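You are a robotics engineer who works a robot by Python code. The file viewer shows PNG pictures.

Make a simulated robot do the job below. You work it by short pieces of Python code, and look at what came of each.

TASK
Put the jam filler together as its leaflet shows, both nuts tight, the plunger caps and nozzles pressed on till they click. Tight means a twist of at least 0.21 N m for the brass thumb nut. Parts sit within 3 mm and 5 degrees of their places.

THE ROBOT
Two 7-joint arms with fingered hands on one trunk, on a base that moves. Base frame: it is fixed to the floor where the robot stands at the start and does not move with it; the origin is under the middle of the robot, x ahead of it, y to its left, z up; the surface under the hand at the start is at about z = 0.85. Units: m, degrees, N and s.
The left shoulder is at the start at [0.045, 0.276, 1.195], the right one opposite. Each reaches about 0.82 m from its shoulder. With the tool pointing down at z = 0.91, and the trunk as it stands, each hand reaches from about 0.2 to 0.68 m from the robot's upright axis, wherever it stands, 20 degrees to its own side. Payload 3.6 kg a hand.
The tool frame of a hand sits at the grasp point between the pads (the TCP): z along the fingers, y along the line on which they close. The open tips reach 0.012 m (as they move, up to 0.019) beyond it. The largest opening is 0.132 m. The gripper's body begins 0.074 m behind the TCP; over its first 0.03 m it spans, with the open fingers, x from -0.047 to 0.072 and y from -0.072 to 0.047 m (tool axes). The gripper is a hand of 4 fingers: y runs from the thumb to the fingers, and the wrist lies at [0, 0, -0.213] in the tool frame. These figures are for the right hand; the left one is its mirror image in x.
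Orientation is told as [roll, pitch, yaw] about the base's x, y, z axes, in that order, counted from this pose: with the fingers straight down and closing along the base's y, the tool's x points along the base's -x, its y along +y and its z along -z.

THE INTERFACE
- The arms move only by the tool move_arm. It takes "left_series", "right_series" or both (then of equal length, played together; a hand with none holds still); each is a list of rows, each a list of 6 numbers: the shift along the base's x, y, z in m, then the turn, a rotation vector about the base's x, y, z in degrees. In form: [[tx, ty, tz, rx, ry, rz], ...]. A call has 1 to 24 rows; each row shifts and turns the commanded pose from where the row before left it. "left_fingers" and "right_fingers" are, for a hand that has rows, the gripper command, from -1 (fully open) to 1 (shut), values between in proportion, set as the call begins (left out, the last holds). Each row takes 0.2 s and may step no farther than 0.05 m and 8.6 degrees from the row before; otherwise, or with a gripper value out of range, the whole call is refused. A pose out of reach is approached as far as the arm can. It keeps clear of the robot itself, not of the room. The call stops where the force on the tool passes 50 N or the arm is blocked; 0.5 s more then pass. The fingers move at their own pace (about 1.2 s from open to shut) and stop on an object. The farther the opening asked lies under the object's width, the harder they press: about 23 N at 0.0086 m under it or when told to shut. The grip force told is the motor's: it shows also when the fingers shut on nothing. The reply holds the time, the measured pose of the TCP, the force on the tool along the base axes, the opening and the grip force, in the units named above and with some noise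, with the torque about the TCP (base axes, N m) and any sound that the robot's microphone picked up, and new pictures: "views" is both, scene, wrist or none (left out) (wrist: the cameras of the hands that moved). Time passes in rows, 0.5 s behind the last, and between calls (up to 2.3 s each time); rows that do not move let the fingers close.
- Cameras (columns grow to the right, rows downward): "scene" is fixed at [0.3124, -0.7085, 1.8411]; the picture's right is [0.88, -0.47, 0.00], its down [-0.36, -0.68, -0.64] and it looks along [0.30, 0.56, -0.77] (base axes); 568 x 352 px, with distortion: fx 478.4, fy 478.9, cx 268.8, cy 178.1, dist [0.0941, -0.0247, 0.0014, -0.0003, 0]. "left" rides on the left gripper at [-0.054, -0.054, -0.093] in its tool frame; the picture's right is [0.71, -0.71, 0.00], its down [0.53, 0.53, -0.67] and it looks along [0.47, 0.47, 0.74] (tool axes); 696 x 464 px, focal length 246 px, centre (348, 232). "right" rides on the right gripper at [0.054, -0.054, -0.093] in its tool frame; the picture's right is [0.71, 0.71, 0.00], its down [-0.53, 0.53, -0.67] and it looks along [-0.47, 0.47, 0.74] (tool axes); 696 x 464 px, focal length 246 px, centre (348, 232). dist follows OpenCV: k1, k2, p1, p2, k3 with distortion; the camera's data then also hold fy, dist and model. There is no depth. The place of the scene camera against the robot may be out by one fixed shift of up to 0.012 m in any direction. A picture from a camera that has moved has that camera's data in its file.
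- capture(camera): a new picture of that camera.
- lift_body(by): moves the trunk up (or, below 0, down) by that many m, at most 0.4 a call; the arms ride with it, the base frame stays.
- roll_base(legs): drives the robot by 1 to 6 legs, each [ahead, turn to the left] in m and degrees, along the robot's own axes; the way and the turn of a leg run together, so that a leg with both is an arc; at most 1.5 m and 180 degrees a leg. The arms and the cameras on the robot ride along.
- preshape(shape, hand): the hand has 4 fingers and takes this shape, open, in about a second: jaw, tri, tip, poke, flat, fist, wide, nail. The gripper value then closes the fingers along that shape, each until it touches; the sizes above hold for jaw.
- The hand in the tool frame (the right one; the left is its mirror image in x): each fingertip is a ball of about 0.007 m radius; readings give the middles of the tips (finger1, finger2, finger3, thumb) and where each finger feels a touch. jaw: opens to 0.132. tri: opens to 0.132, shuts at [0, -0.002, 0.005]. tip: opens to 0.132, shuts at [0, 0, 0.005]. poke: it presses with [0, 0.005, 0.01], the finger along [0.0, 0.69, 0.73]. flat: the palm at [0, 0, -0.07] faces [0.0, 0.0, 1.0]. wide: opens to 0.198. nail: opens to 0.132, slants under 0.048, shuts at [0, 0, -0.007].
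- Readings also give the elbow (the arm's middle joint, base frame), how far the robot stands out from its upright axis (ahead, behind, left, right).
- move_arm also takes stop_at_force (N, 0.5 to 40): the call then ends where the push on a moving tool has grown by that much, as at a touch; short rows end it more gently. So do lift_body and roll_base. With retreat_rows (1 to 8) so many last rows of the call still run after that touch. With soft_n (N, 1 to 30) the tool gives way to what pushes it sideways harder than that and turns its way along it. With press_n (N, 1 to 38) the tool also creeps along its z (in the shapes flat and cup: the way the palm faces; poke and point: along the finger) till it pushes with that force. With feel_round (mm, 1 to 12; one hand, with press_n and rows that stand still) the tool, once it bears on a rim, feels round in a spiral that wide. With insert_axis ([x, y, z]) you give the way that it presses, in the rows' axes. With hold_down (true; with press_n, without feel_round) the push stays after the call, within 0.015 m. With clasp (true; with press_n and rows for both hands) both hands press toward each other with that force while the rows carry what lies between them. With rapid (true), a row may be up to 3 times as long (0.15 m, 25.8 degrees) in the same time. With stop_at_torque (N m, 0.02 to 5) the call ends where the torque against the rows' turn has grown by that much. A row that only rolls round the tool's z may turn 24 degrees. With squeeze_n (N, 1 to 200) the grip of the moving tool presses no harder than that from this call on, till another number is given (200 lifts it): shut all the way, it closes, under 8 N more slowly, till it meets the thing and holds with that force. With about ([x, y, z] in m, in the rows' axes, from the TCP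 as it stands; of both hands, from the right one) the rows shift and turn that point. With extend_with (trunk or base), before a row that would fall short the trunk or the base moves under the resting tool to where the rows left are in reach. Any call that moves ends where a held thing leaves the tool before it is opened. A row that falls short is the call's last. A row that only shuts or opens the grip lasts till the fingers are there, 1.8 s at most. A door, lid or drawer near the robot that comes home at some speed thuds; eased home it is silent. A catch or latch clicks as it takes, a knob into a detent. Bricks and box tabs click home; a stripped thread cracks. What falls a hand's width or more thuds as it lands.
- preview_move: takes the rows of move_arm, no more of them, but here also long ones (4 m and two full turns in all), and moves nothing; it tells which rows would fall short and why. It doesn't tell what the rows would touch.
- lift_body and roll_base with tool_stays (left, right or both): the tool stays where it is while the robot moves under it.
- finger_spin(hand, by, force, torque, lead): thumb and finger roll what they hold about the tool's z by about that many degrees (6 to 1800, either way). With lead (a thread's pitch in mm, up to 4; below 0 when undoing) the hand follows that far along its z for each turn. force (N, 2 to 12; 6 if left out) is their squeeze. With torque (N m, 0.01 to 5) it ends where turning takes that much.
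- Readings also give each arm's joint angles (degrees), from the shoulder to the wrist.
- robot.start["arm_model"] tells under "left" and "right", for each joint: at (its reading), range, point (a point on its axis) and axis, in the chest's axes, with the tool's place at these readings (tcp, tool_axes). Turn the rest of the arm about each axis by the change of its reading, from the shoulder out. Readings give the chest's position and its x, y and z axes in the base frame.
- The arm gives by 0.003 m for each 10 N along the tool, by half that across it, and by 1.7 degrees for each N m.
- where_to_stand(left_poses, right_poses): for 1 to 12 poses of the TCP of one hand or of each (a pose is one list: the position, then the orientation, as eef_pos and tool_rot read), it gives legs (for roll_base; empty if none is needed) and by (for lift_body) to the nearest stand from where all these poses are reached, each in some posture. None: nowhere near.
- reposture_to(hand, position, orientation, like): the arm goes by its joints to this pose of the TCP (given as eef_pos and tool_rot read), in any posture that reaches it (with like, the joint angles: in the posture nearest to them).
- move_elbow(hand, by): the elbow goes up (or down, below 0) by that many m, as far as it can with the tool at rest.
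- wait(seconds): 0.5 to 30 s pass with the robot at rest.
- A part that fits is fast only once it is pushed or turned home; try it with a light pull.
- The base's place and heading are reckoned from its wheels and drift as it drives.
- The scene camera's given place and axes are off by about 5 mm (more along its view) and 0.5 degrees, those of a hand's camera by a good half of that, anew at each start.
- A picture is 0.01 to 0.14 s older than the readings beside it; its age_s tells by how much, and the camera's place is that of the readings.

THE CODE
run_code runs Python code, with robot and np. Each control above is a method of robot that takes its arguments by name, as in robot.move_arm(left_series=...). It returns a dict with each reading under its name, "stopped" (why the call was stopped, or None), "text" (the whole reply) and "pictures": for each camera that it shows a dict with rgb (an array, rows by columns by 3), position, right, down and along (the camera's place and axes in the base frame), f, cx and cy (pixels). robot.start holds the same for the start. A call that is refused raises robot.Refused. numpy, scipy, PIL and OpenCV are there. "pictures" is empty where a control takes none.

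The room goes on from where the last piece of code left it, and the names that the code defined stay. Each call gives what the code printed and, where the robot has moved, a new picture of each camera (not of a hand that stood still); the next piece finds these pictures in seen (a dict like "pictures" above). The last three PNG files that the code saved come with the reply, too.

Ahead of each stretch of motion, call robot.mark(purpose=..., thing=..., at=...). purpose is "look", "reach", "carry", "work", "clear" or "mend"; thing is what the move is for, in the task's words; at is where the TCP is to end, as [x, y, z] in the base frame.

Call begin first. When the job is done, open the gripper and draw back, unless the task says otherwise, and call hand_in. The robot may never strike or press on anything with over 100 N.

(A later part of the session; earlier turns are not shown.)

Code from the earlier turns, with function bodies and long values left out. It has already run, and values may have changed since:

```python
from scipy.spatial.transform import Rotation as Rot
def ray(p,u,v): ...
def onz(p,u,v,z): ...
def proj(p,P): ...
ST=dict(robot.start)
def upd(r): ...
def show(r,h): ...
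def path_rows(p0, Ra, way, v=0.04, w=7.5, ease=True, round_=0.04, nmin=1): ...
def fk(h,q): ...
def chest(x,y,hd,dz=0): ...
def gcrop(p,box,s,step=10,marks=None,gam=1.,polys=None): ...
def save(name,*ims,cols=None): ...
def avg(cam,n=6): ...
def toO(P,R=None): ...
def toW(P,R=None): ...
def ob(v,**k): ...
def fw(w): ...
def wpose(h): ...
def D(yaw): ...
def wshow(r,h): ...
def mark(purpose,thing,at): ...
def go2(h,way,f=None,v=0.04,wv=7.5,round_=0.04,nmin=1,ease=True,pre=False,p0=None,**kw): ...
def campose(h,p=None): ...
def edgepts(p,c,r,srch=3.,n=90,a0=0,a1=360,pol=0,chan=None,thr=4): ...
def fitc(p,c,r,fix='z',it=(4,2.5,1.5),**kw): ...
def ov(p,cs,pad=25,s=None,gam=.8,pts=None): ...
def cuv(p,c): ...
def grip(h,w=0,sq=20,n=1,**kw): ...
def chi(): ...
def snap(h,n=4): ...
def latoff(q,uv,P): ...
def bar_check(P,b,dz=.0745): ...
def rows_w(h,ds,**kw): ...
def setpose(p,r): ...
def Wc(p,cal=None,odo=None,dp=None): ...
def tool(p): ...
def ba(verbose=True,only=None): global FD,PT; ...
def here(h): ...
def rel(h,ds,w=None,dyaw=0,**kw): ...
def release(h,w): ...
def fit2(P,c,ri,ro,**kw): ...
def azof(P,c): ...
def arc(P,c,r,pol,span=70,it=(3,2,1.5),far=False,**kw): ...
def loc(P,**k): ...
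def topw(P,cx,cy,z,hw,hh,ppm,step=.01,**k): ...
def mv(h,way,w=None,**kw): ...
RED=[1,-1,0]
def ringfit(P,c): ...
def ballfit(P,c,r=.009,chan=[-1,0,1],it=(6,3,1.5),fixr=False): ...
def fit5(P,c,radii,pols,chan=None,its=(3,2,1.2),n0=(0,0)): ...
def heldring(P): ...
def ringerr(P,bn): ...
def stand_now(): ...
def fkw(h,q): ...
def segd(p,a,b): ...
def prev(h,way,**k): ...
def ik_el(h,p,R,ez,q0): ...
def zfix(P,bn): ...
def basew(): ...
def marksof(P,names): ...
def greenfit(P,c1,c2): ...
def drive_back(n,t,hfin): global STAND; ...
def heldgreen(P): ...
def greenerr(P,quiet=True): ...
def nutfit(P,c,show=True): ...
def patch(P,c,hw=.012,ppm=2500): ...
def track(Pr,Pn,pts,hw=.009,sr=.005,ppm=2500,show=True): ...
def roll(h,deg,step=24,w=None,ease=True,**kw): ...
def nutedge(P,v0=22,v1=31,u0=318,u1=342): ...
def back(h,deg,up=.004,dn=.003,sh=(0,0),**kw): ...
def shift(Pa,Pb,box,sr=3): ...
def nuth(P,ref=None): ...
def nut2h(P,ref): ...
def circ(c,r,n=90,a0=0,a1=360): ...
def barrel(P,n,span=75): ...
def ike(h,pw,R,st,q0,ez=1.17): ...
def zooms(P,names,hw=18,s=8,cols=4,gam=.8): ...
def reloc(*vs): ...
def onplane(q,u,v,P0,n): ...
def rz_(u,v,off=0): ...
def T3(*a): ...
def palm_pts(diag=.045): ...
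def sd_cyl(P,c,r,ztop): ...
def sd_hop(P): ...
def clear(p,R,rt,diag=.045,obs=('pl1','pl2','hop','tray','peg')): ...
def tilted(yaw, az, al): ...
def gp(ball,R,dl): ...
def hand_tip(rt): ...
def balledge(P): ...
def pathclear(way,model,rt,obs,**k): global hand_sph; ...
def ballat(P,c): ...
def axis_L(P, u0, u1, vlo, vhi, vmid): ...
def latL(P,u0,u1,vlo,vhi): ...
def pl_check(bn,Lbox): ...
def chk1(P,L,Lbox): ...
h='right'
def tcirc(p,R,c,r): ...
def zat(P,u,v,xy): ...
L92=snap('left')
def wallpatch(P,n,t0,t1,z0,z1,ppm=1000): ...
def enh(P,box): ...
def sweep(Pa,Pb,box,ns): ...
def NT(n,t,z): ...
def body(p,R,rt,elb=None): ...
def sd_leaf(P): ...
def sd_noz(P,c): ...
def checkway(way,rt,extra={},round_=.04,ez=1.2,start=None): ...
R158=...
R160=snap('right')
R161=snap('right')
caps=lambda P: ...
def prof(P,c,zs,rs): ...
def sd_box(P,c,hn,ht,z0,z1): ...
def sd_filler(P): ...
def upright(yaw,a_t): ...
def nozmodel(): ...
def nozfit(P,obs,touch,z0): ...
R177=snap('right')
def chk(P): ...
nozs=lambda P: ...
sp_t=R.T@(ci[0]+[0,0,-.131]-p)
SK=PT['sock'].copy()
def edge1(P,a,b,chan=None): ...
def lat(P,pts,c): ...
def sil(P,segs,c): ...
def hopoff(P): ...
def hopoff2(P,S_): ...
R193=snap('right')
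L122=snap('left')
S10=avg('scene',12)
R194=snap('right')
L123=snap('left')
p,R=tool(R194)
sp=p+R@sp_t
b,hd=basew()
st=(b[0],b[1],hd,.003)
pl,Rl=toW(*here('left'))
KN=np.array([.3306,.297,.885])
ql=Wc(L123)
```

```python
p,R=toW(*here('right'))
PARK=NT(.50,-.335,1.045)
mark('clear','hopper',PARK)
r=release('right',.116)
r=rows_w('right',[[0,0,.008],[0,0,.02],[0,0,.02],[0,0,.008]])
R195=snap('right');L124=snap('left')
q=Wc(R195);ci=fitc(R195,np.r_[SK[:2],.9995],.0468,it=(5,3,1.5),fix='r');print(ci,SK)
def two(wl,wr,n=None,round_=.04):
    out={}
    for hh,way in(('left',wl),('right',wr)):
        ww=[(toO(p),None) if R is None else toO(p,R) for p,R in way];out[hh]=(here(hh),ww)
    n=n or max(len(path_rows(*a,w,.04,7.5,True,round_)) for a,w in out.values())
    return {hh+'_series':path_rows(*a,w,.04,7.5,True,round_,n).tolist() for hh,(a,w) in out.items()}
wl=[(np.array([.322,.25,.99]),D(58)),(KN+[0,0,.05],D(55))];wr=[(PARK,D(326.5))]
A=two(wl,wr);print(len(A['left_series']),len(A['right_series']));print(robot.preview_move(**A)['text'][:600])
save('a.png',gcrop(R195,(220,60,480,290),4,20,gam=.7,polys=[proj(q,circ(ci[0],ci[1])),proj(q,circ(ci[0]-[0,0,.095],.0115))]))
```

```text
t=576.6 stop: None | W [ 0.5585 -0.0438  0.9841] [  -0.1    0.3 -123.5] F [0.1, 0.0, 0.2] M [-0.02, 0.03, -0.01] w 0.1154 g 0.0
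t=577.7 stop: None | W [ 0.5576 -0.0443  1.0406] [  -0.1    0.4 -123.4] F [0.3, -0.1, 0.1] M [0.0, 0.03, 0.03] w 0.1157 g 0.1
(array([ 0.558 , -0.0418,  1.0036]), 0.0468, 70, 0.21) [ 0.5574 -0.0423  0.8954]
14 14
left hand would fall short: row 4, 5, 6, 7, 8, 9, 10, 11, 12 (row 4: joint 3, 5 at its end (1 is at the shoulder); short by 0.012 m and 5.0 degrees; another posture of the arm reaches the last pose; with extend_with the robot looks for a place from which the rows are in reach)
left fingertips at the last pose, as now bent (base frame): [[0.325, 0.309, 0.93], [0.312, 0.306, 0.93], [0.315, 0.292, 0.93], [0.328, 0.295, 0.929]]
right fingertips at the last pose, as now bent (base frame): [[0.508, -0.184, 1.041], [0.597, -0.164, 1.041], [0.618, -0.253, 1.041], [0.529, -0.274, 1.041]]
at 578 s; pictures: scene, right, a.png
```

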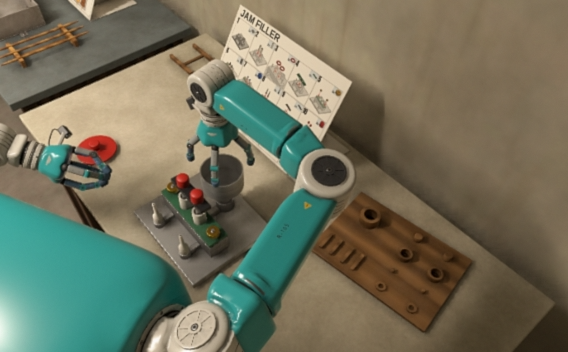

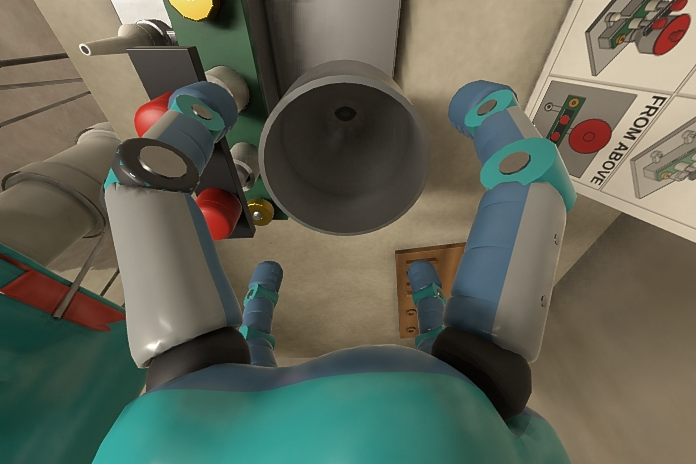

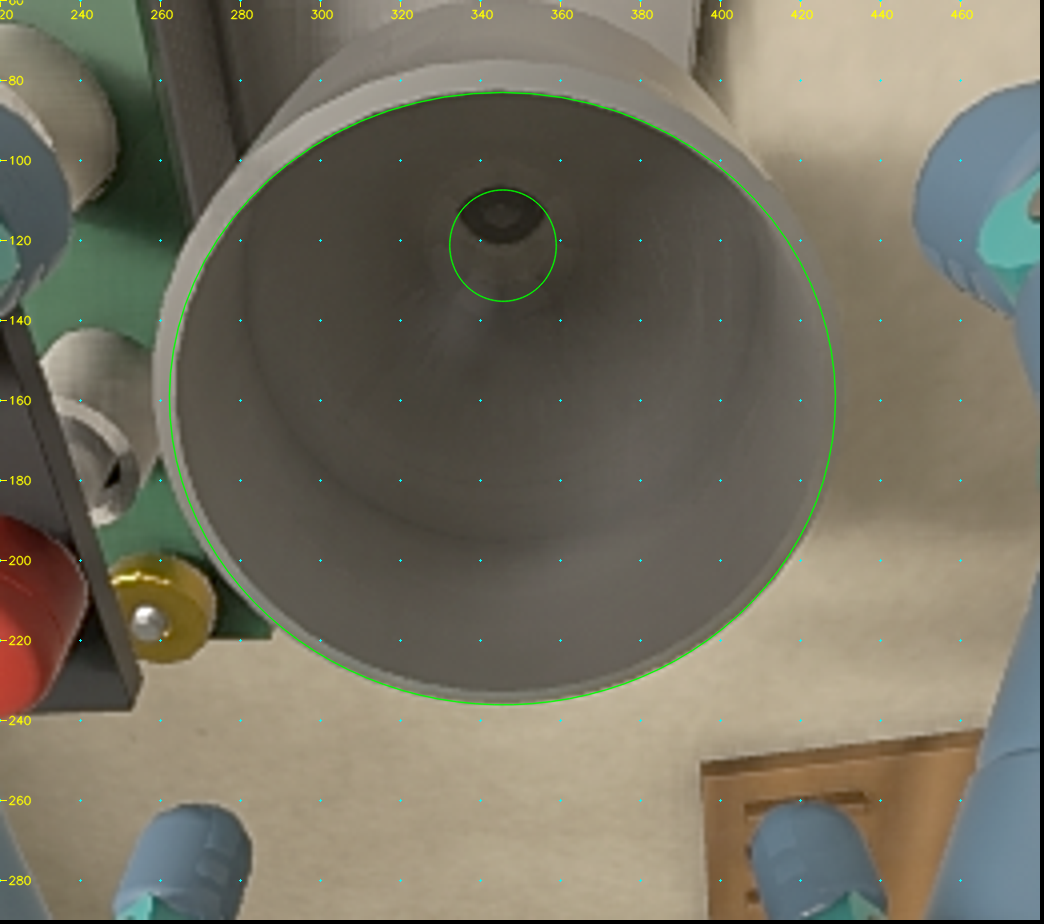

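```python
ci=fitc(R195,np.r_[SK[:2],.9995],.0468,it=(2.5,2,1.5),fix='z',pol=1);print(ci);co=fitc(R195,ci[0],.05,it=(1.5,1.5),fix='z');print(co)
b,hd=basew();st=(b[0],b[1],hd,.003);c,C=chest(*st)
qa=np.array(ST['left_joint angles']);qb=ike('left',KN+[0,0,.05],D(55),st,[69,63,-77,88,-92,76,-34],1.2)[0];print(qb)
wl=[]
for s in np.linspace(0,1,9):
    a,Rr,e=fk('left',qa+(qb-qa)*s);pw=c+C@a;print(round(s,2),np.round(pw,3),np.round((C@Rr)[:,2],2),np.round(c+C@e[3][0],2));wl.append((pw,C@Rr))
pl,Rl=toW(*here('left'));d0=pl-wl[0][0];d1=KN+[0,0,.05]-wl[-1][0];print(d0,d1)
```

```text
(array([ 0.5578, -0.0425,  0.9995]), np.float64(0.0467690583090725), 70, 0.04)
(array([ 0.5577, -0.0425,  0.9995]), np.float64(0.04981671266816678), 75, 0.08)
[ 75.  66. -78.  90. -87.  79. -34.]
0.0 [0.318 0.055 1.017] [ 0.78 -0.46 -0.42] [-0.08  0.26  1.24]
0.12 [0.334 0.098 0.985] [ 0.74 -0.36 -0.56] [-0.07  0.26  1.23]
0.25 [0.345 0.14  0.961] [ 0.68 -0.26 -0.69] [-0.05  0.27  1.23]
0.38 [0.352 0.181 0.943] [ 0.6  -0.16 -0.78] [-0.04  0.27  1.22]
0.5 [0.353 0.217 0.931] [ 0.5  -0.08 -0.86] [-0.02  0.27  1.22]
0.62 [0.351 0.248 0.924] [ 0.38 -0.02 -0.92] [-0.    0.27  1.21]
0.75 [0.345 0.272 0.923] [ 0.26  0.02 -0.97] [0.01 0.28 1.21]
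0.88 [0.337 0.289 0.925] [ 0.13  0.02 -0.99] [0.03 0.28 1.2 ]
1.0 [0.327 0.299 0.932] [-0.01 -0.01 -1.  ] [0.05 0.27 1.2 ]
[ 0.0017  0.0007 -0.0038] [ 0.0038 -0.0018  0.0035]
at 578 s; pictures: none, as the robot has not moved
```

```python
RIM=np.array([.5578,-.0425,.9995])
ss=np.linspace(0,1,9)
wl2=[(p_+d0*(1-s)+d1*s+[0,0,.02*np.sin(np.pi*s)],R_) for s,(p_,R_) in zip(ss,wl)][1:];wl2[-1]=(wl2[-1][0],D(55))
wr=[(PARK,D(326.5))]
A=two(wl2,wr,round_=.02);print(len(A['left_series']),len(A['right_series']));print(robot.preview_move(**A)['text'][:400])
```

```text
14 14
every row is in reach
left fingertips at the last pose, as now bent (base frame): [[0.326, 0.309, 0.93], [0.312, 0.306, 0.93], [0.315, 0.292, 0.93], [0.329, 0.295, 0.929]]
right fingertips at the last pose, as now bent (base frame): [[0.508, -0.184, 1.041], [0.597, -0.164, 1.041], [0.618, -0.253, 1.041], [0.529, -0.274, 1.041]]
at 578 s; pictures: scene
```

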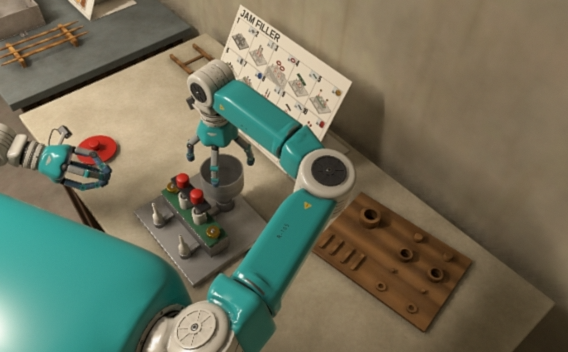

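```python
mark('reach','red hopper lid',KN)
r=upd(robot.move_arm(**A,left_fingers=fw(.044),right_fingers=fw(.05)));wshow(r,'left');wshow(r,'right');print(ST['left_joint angles'],toW(ST['left_elbow']))
L125=snap('left');R196=snap('right')
q=Wc(L125);print(tool(L125)[0])
save('a.png',gcrop(L125,(240,50,460,250),5,20,gam=.7,marks=proj(q,KN)))
```

```text
t=581.0 stop: None | W [0.3304 0.2957 0.9337] [-0.2  0.1 55. ] F [0.6, -0.3, -0.9] M [-0.01, 0.0, -0.05] w 0.0422 g 0.1
t=581.0 stop: None | W [ 0.5562 -0.2302  1.0467] [  0.2  -0.1 -33.5] F [0.3, -0.2, 0.3] M [0.01, 0.01, 0.02] w 0.0517 g 0.1
[94.2, 66.1, -105.7, 90.9, -73.9, 65.5, -36.3] [0.0635 0.263  1.2622]
[0.3298 0.2958 0.9336]
at 581 s; pictures: scene, right, left, a.png
```

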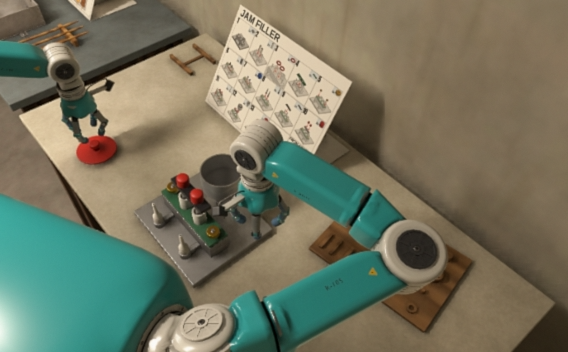

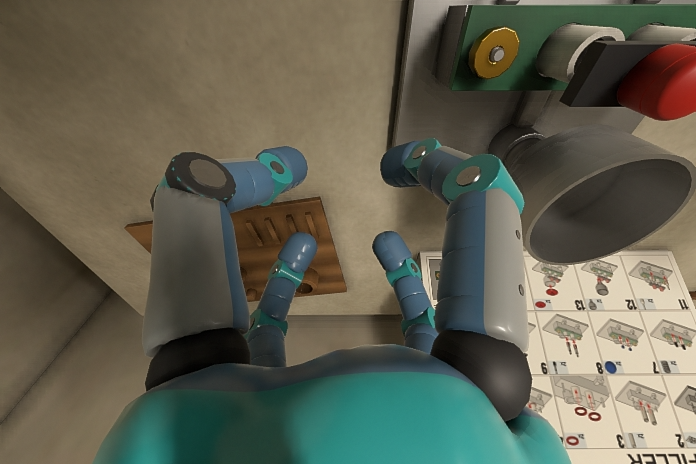

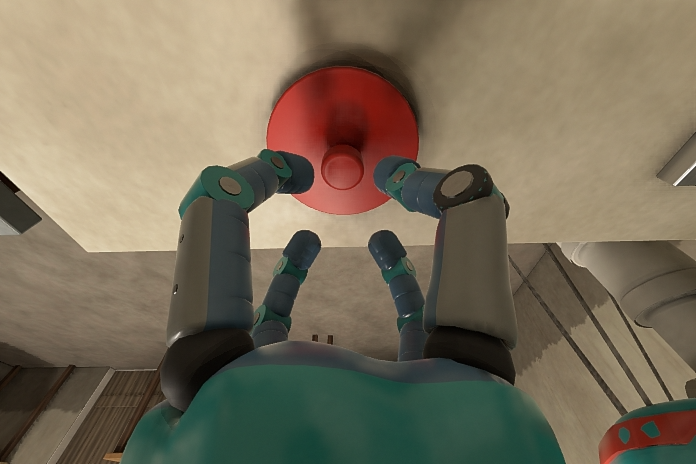

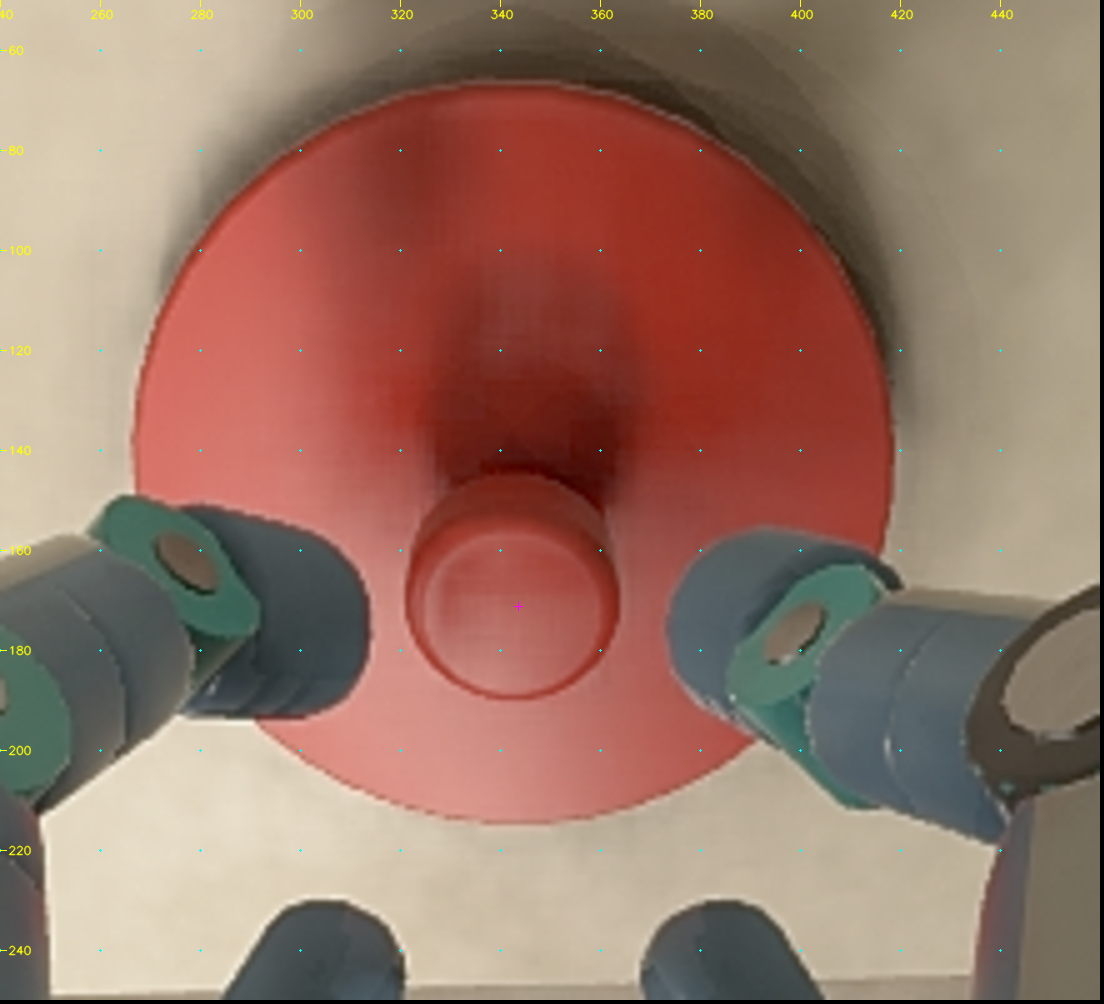

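```python
h='left'
q=Wc(L125);az=azof(L125,KN)
for z in(.858,.860,.862):
    c0=(onz(q,343,66.5,z)+onz(q,343,214.5,z))/2;print(fitc(L125,c0,.052,it=(4,2,1.5),chan=RED,pol=-1))
for z in(.882,.884,.886):
    print(fitc(L125,onz(q,342.3,171,z),.013,a0=az+95,a1=az+265,it=(2,1.5,1.5)))
for z in(.871,.873,.875):
    print(fitc(L125,onz(q,342.3,163,z),.013,a0=az-70,a1=az+70,it=(2.5,1.5,1.5)))
qq=Wc(R160);cK=np.array([.3306,.297,0])
for nm,uv in[('knob top',(598,441)),('knob bot',(593,432)),('stem bot',(590,425.5)),('disc r',(623,421))]:
    o,d=ray(qq,*uv);s=((cK[:2]-o[:2])@d[:2])/(d[:2]@d[:2]);x=o+s*d;print(nm,round(x[2],4))
```

```text
(array([0.3283, 0.2975, 0.858 ]), np.float64(0.05333496554857464), 71, 0.09)
(array([0.3292, 0.2976, 0.86  ]), np.float64(0.05269888982748361), 71, 0.09)
(array([0.3301, 0.2977, 0.862 ]), np.float64(0.05205922033536296), 71, 0.1)
(array([0.3284, 0.2974, 0.882 ]), np.float64(0.013661281592265677), 88, 0.07)
(array([0.3295, 0.2976, 0.884 ]), np.float64(0.01347212261385818), 88, 0.07)
(array([0.3305, 0.2977, 0.886 ]), np.float64(0.013276841820523917), 88, 0.07)
(array([0.3278, 0.2973, 0.871 ]), np.float64(0.014092621295829545), 87, 0.07)
(array([0.3288, 0.2974, 0.873 ]), np.float64(0.013911136828809545), 87, 0.06)
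(array([0.3298, 0.2976, 0.875 ]), np.float64(0.013731614663938737), 87, 0.06)
knob top 0.8848
knob bot 0.8715
stem bot 0.8616
disc r 0.8603
at 581 s; pictures: none, as the robot has not moved
```

```python
KN=np.array([.3293,.2976,.8838])
mark('reach','red hopper lid',KN)
r=mv(h,[(KN+[0,0,.025],D(55)),(KN,D(55))],round_=.012,v=.02,stop_at_force=3)
L126=snap('left');q=Wc(L126);p,R=tool(L126)
cd=fitc(L126,np.r_[KN[:2],.860],.0527,it=(8,4,2,1.5),chan=RED,pol=-1,fix='r');print(cd,p)
save('a.png',gcrop(L126,(230,70,470,280),4,20,gam=.7,polys=[proj(q,circ(cd[0],cd[1])),proj(q,circ(cd[0]+[0,0,.024],.0135))]))
```

```text
t=583.9 stop: None | W [0.3305 0.2982 0.8844] [ 0.2 -0.1 55.1] F [-0.1, -0.3, -0.2] M [0.01, 0.02, 0.0] w 0.0422 g 0.0
(array([0.3299, 0.2976, 0.8603]), 0.0527, 63, 0.11) [0.33   0.299  0.8851]
at 584 s; pictures: scene, left, a.png
```

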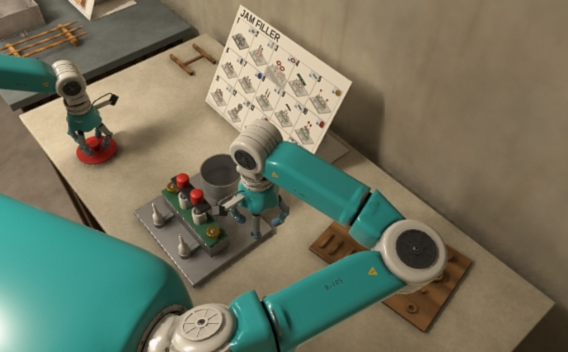

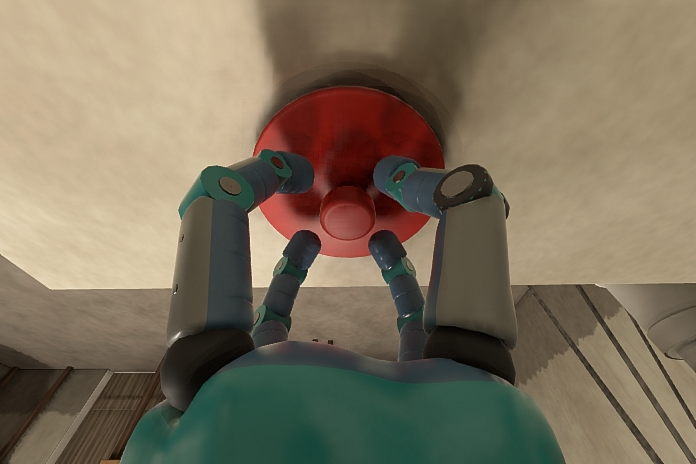

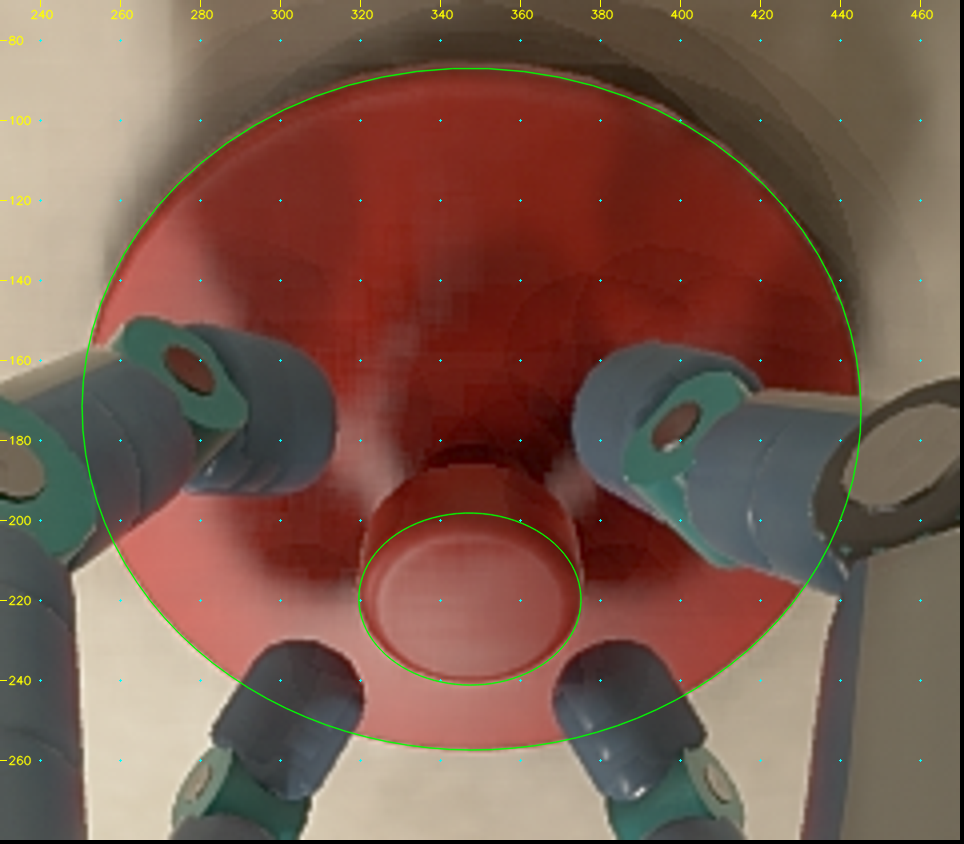

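```python
r=rows_w(h,[[0,-.001,-.0012]])
r=grip(h,0,18,n=2)
L127=snap('left');q=Wc(L127);p,R=tool(L127)
cd=fitc(L127,np.r_[KN[:2],.860],.0527,it=(6,4,2,1.5),chan=RED,pol=-1,fix='r');print(cd,p);ld_t=R.T@(cd[0]-p);print(ld_t)
RL=D(30);pL=RIM+[0,0,.009+.03]-RL@ld_t;print(pL)
way=[(p+[0,0,.07],D(53)),(np.array([.45,.13,1.075]),D(40)),(pL,RL)]
mv(h,way,pre=True)
q_=ST['left_joint angles']
for pp,RR in way+[(pL-[0,0,.03],RL)]:
    q_,e,el=ike('left',pp,RR,st,q_,1.24);print(q_,e,el)
```

```text
t=584.4 stop: None | W [0.3306 0.296  0.8852] [ 0.2 -0.1 55.1] F [-0.3, 0.8, 0.6] M [0.0, 0.01, 0.02] w 0.0422 g 0.1
t=585.9 stop: None | W [0.3291 0.2968 0.8845] [ 0.2 -0.1 55.1] F [-0.4, -0.5, -0.9] M [0.0, 0.0, -0.02] w 0.0199 g 18.0
    left_touch [[-0.0145, -0.0004, 0.0055], [0.0003, 0.0151, 0.0058], [0.0129, 0.001, 0.0049], [-0.0002, -0.0113, 0.006]]
(array([0.3283, 0.2991, 0.8602]), 0.0527, 66, 0.2) [0.3297 0.2974 0.8848]
[-0.0005  0.002   0.0246]
[ 0.5583 -0.0445  1.0631]
14 rows; every row is in reach
[ 86.  67. -91.  91. -80.  74. -37.] 0.0 [0.05 0.27 1.24]
[ 91.  43. -66.  86. -83.  99. -25.] 0.0 [0.18 0.22 1.24]
[101.  10. -68.  59. -86.  97. -29.] 0.0 [0.3  0.08 1.24]
[102.  10. -76.  60. -81.  90. -28.] 0.0 [0.3  0.08 1.24]
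at 586 s; pictures: scene, left
```

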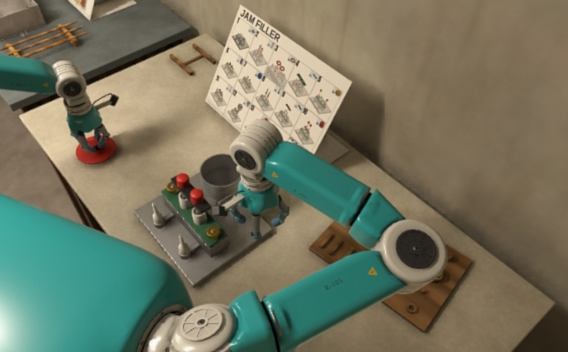

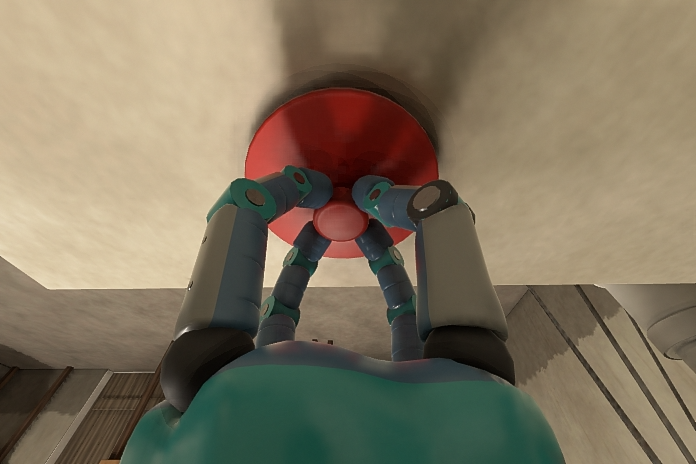

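```python
mark('carry','red hopper lid',RIM+[0,0,.027])
r=mv(h,way,v=.035);print(ST['left_joint angles'],toW(ST['left_elbow']))
L128=snap('left');R197=snap('right')
q=Wc(L128);p,R=tool(L128);ld=p+R@ld_t;print(p,ld)
qr=Wc(R197)
save('a.png',gcrop(L128,(230,55,460,275),4,20,gam=.7,polys=[proj(q,circ(ld,.0527)),proj(q,circ(RIM,.0468)),proj(q,circ(RIM,.0498))]))
save('b.png',gcrop(R197,(500,110,696,350),4,20,gam=.7,polys=[proj(qr,circ(ld,.0527)),proj(qr,circ(RIM,.0498))]))
```

```text
t=589.6 stop: None | W [ 0.5566 -0.0469  1.0617] [ 0.  0. 30.] F [-0.1, -0.7, -0.5] M [0.02, -0.02, 0.01] w 0.0198 g 17.8
    left_touch [[-0.0136, -0.0002, 0.0055], [0.0001, 0.0151, 0.0055], [0.0134, 0.0016, 0.0047], [-0.0009, -0.0104, 0.0054]]
[113.9, 12.7, -91.1, 60.2, -61.9, 82.9, -31.9] [0.2908 0.0698 1.3008]
[ 0.5569 -0.0464  1.062 ] [ 0.5564 -0.0444  1.0375]
at 590 s; pictures: scene, left, a.png, b.png
```

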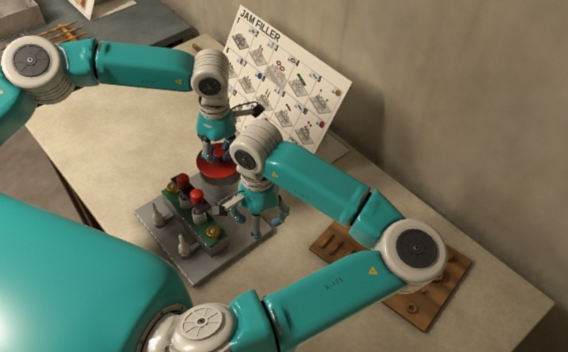

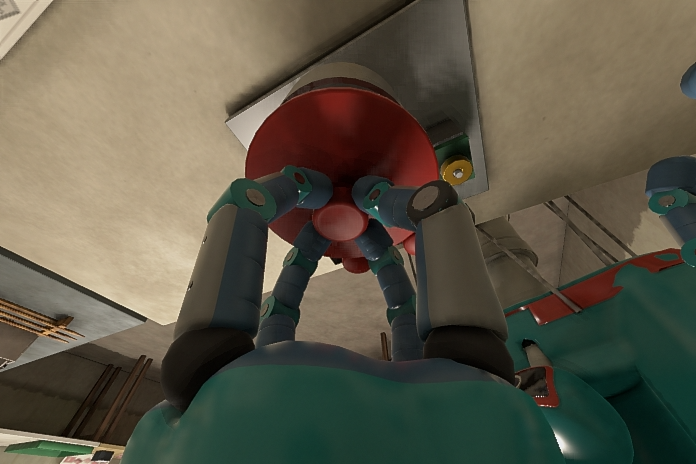

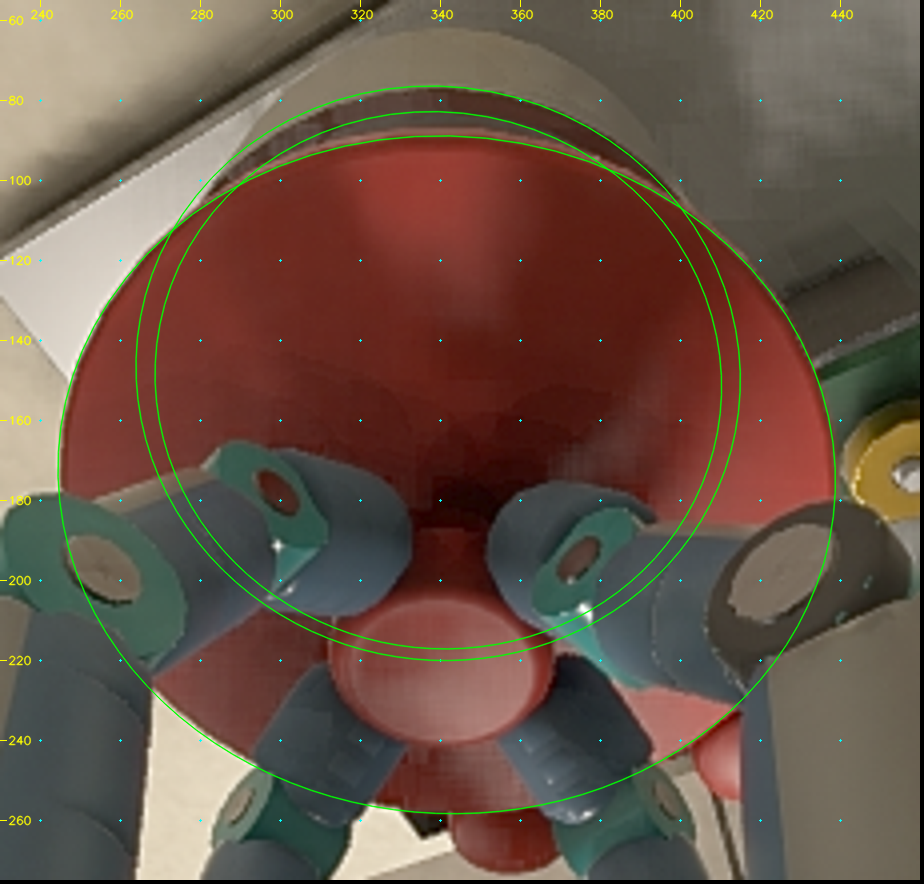

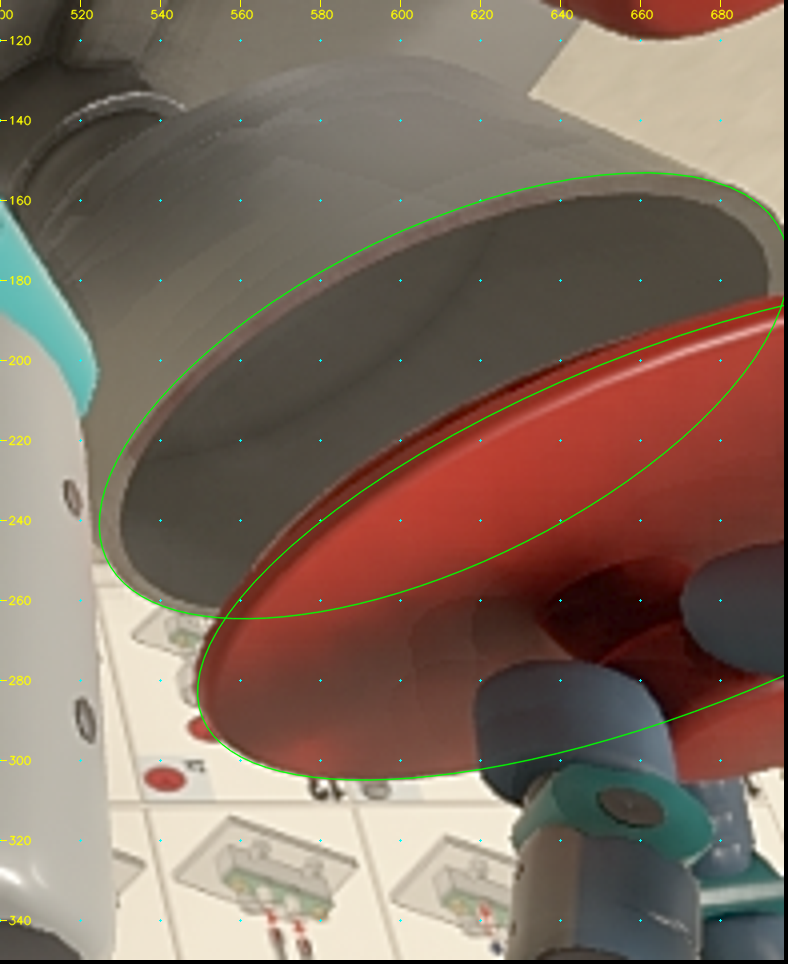

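```python
az=azof(L128,RIM)
a=fitc(L128,RIM,.0498,a0=az-45,a1=az+45,it=(2.5,1.5,1.5),fix='zr',pol=1);b_=fitc(L128,RIM-[0,0,.05],.0499,a0=az-45,a1=az+45,it=(3,2,1.5),fix='zr');print(a,b_)
rr=fitc(R197,RIM,.0468,it=(2,1.5,1.5),fix='zr',pol=1,a0=150,a1=350);print(rr)
d=RIM-ld;print(d)
r=rows_w(h,[[d[0]*.5,d[1]*.5,-.006],[d[0]*.3,d[1]*.3,-.012],[0,0,-.007]],stop_at_force=3)
L129=snap('left');R198=snap('right')
q=Wc(L129);p,R=tool(L129);ld=p+R@ld_t;print(p,ld)
b2=fitc(L129,RIM-[0,0,.05],.0499,a0=az-35,a1=az+35,it=(3,2,1.5),fix='zr');print(b2,'lid-rim',ld-b2[0]+(b_[0]-RIM)*[1,1,0])
qr=Wc(R198)
save('a.png',gcrop(L129,(230,55,460,275),4,20,gam=.7,polys=[proj(q,circ(ld,.0527)),proj(q,circ(b2[0],.0499))]))
save('b.png',gcrop(R198,(510,130,696,310),5,20,gam=.7,polys=[proj(qr,circ(ld,.0527)),proj(qr,circ(RIM,.0498))]))
```

```text
(array([ 0.5573, -0.0434,  0.9995]), 0.0498, 90, 0.05) (array([ 0.5574, -0.0434,  0.9495]), 0.0499, 72, 0.06)
(array([ 0.5579, -0.0415,  0.9995]), 0.0468, 89, 0.1)
[ 0.0014  0.0019 -0.038 ]
t=591.1 stop: None | W [ 0.5587 -0.0431  1.0371] [ 0.  -0.2 29.9] F [-0.5, -0.1, -0.9] M [-0.04, 0.0, 0.0] w 0.0194 g 18.2
    left_touch [[-0.0144, -0.0011, 0.0052], [-0.0002, 0.0154, 0.0059], [0.0123, 0.0011, 0.0049], [-0.0007, -0.0104, 0.0063]]
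[ 0.5584 -0.0435  1.0368] [ 0.5579 -0.0414  1.0122]
(array([ 0.5575, -0.0421,  0.9495]), 0.0499, 68, 0.04) lid-rim [ 0.0001 -0.0002  0.0627]
at 591 s; pictures: scene, left, a.png, b.png
```

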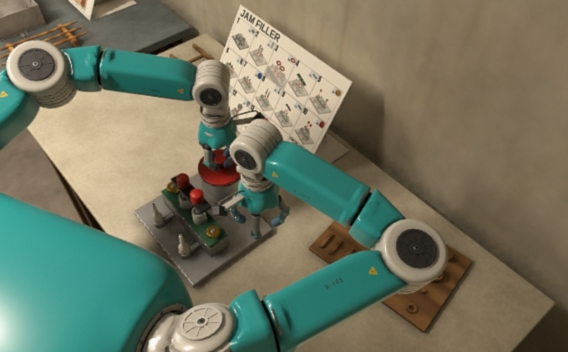

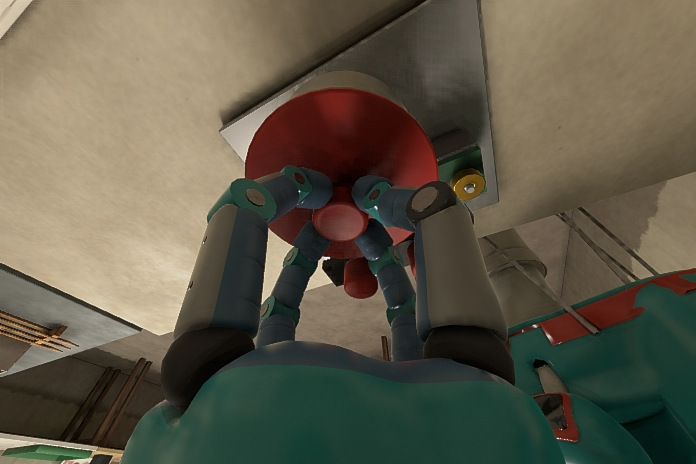

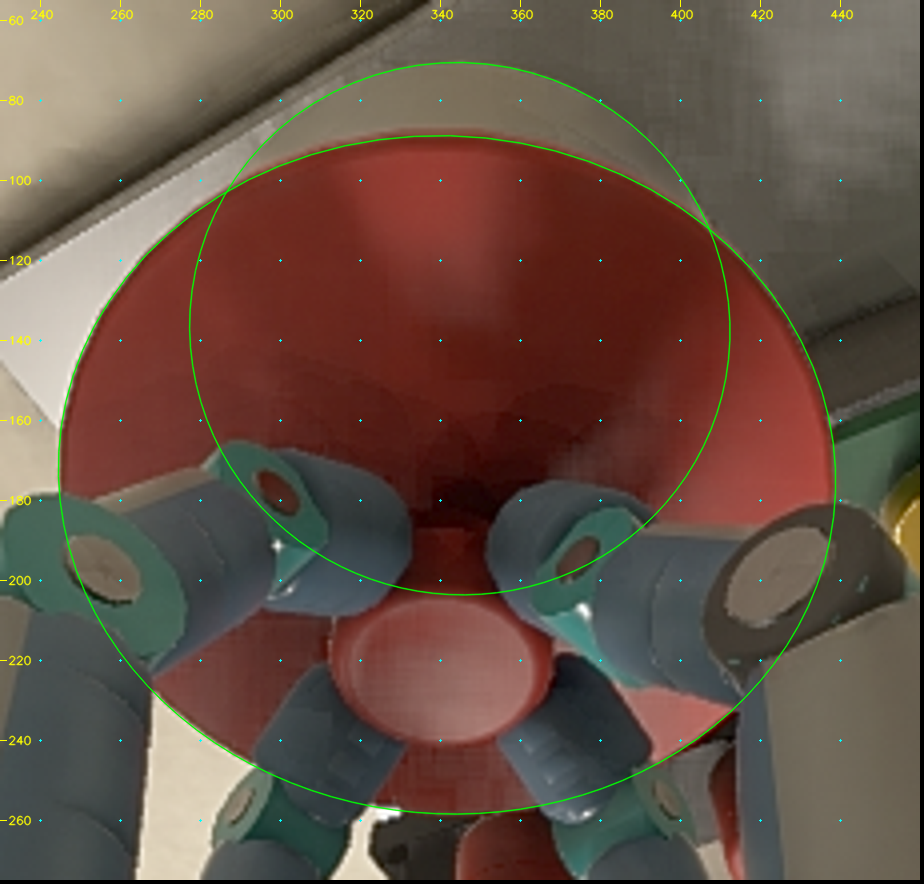

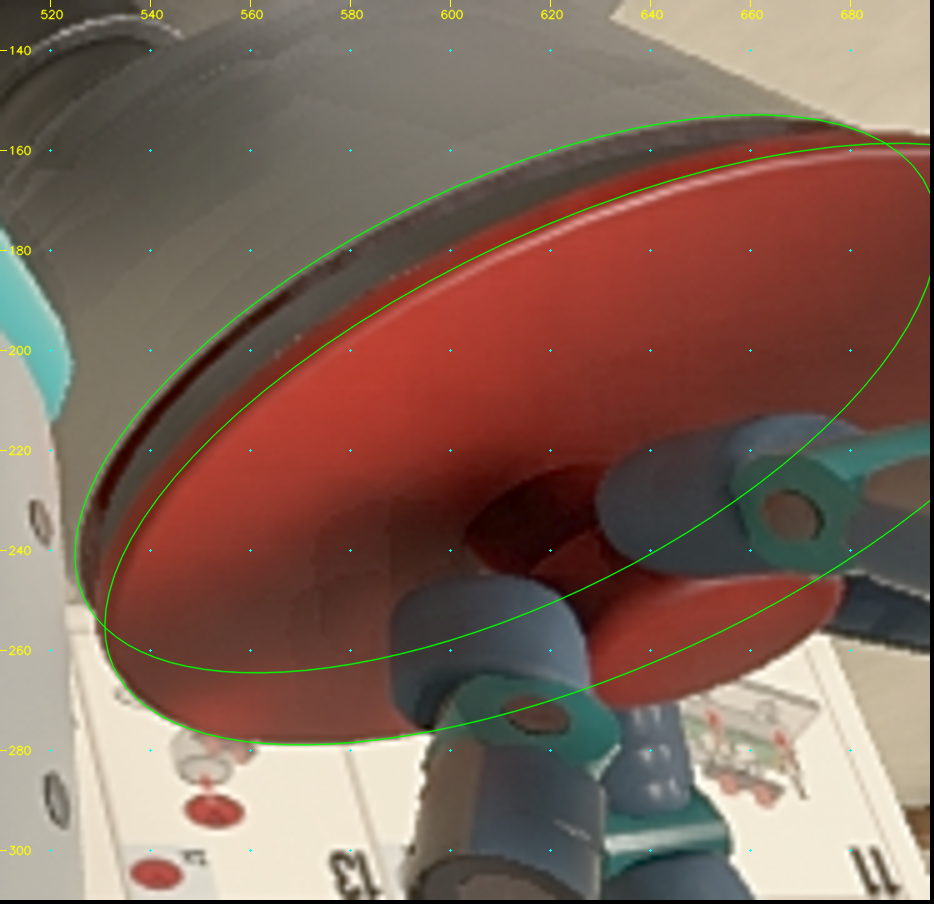

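```python
r=rows_w(h,[[-.0003,-.0005,-.0015],[0,0,-.002],[0,0,-.002],[0,0,-.002],[0,0,-.002],[0,0,-.002],[0,0,-.002]],stop_at_force=4)
L130=snap('left');R199=snap('right')
q=Wc(L130);p,R=tool(L130);ld=p+R@ld_t;print(p,ld)
b2=fitc(L130,RIM-[0,0,.05],.0499,a0=az-30,a1=az+30,it=(3,2,1.5),fix='zr');print(b2,'lid-rim',ld-b2[0])
qr=Wc(R199)
save('a.png',gcrop(L130,(230,55,460,275),4,20,gam=.7,polys=[proj(q,circ(ld,.0527)),proj(q,circ(b2[0],.0499))]))
save('b.png',gcrop(R199,(510,130,696,310),5,20,gam=.7,polys=[proj(qr,circ(ld,.0527)),proj(qr,circ(RIM,.0498))]))
```

```text
t=593.2 stop: stopped in row 7 (left hand): the force on the tool changed by as much as was asked; the commanded pose now lies on the row's line, as far along as the tool got | W [ 0.56   -0.0449  1.028 ] [ 0.  -0.2 29.9] F [1.1, -1.0, -0.1] M [0.0, 0.0, -0.01] w 0.0194 g 17.7
   > stopped in row 7 (left hand): the force on the tool changed by as much as was asked; the commanded pose now lies on the row's line, as far along as the tool got
    left_touch [[-0.014, -0.0001, 0.0051], [-0.0001, 0.0156, 0.0064], [0.0128, 0.0014, 0.005], [0.0, -0.0113, 0.0057]]
[ 0.5585 -0.045   1.0278] [ 0.5581 -0.043   1.0033]
(array([ 0.5571, -0.0427,  0.9495]), 0.0499, 70, 0.06) lid-rim [ 0.0011 -0.0003  0.0538]
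at 593 s; pictures: scene, left, a.png, b.png
```

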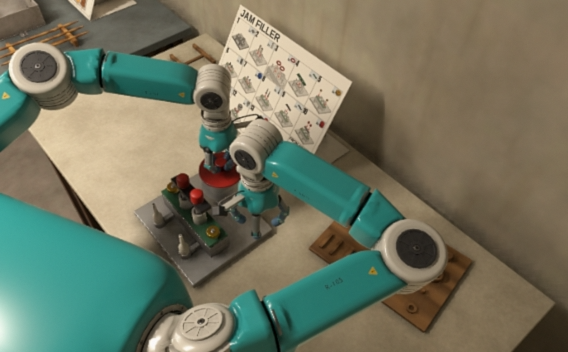

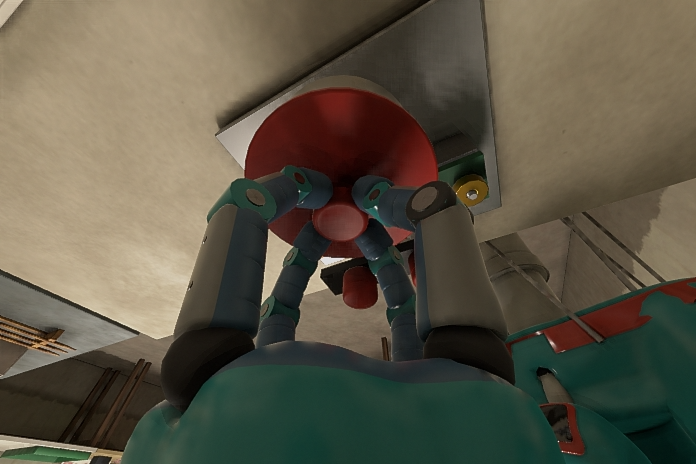

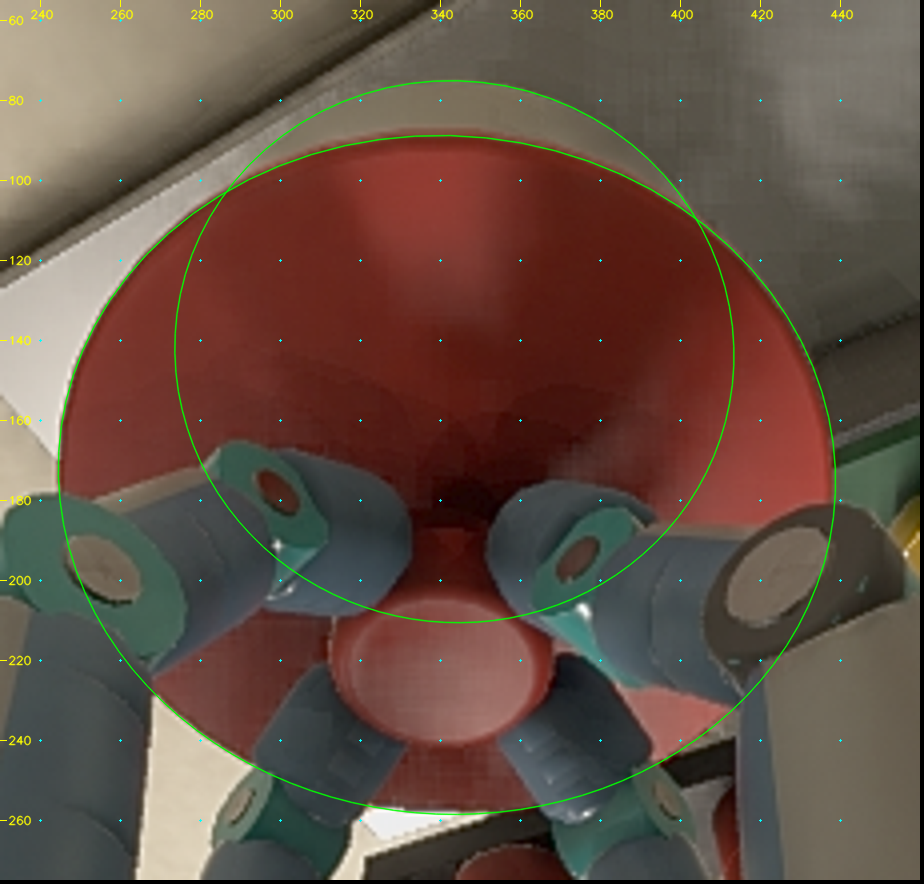

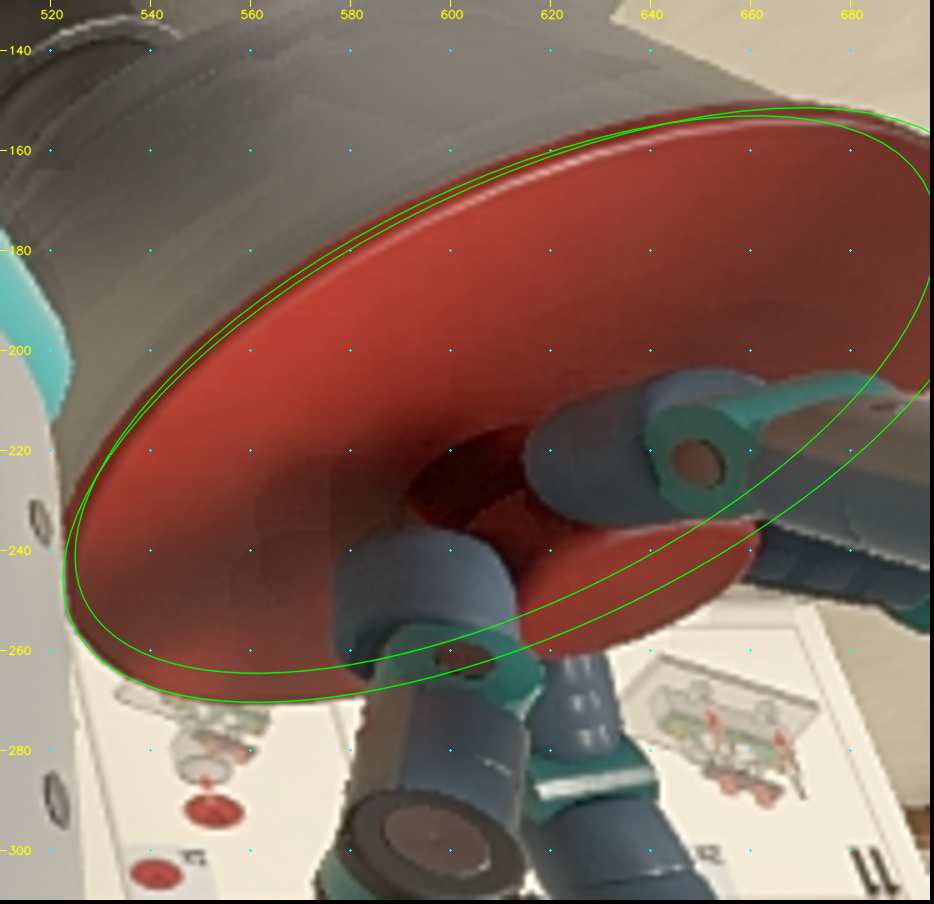

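```python
mark('work','red hopper lid',RIM+[0,0,.027])
r=rows_w(h,[[-.0004,.0003,-.0015]]+[[0,0,-.0015]]*3,stop_at_force=12)
L131=snap('left');R200=snap('right')
p,R=tool(L131);print(p,p+R@ld_t)
print(shift(R199,R200,(560,150,660,195)),shift(R199,R200,(520,225,570,275)),proj(qr,RIM+[0,-.05,.001])-proj(qr,RIM+[0,-.05,0]))
save('b.png',gcrop(R200,(510,130,696,310),5,20,gam=.7))
```

```text
t=594.5 stop: None | W [ 0.5592 -0.0443  1.0279] [-0.1 -0.4 30.1] F [1.0, -1.4, 11.8] M [-0.01, 0.0, 0.01] w 0.0192 g 17.6
    left_touch [[-0.0141, 0.0006, 0.0045], [-0.0001, 0.015, 0.0057], [0.0134, 0.0014, 0.0046], [0.0004, -0.0109, 0.0059]]
[ 0.5584 -0.0444  1.0273] [ 0.558  -0.0424  1.0027]
(array([1.25, 1.  ]), 0.996) (array([0.125, 0.375]), 0.992) [[0.8477 0.8736]]
at 594 s; pictures: scene, b.png
```

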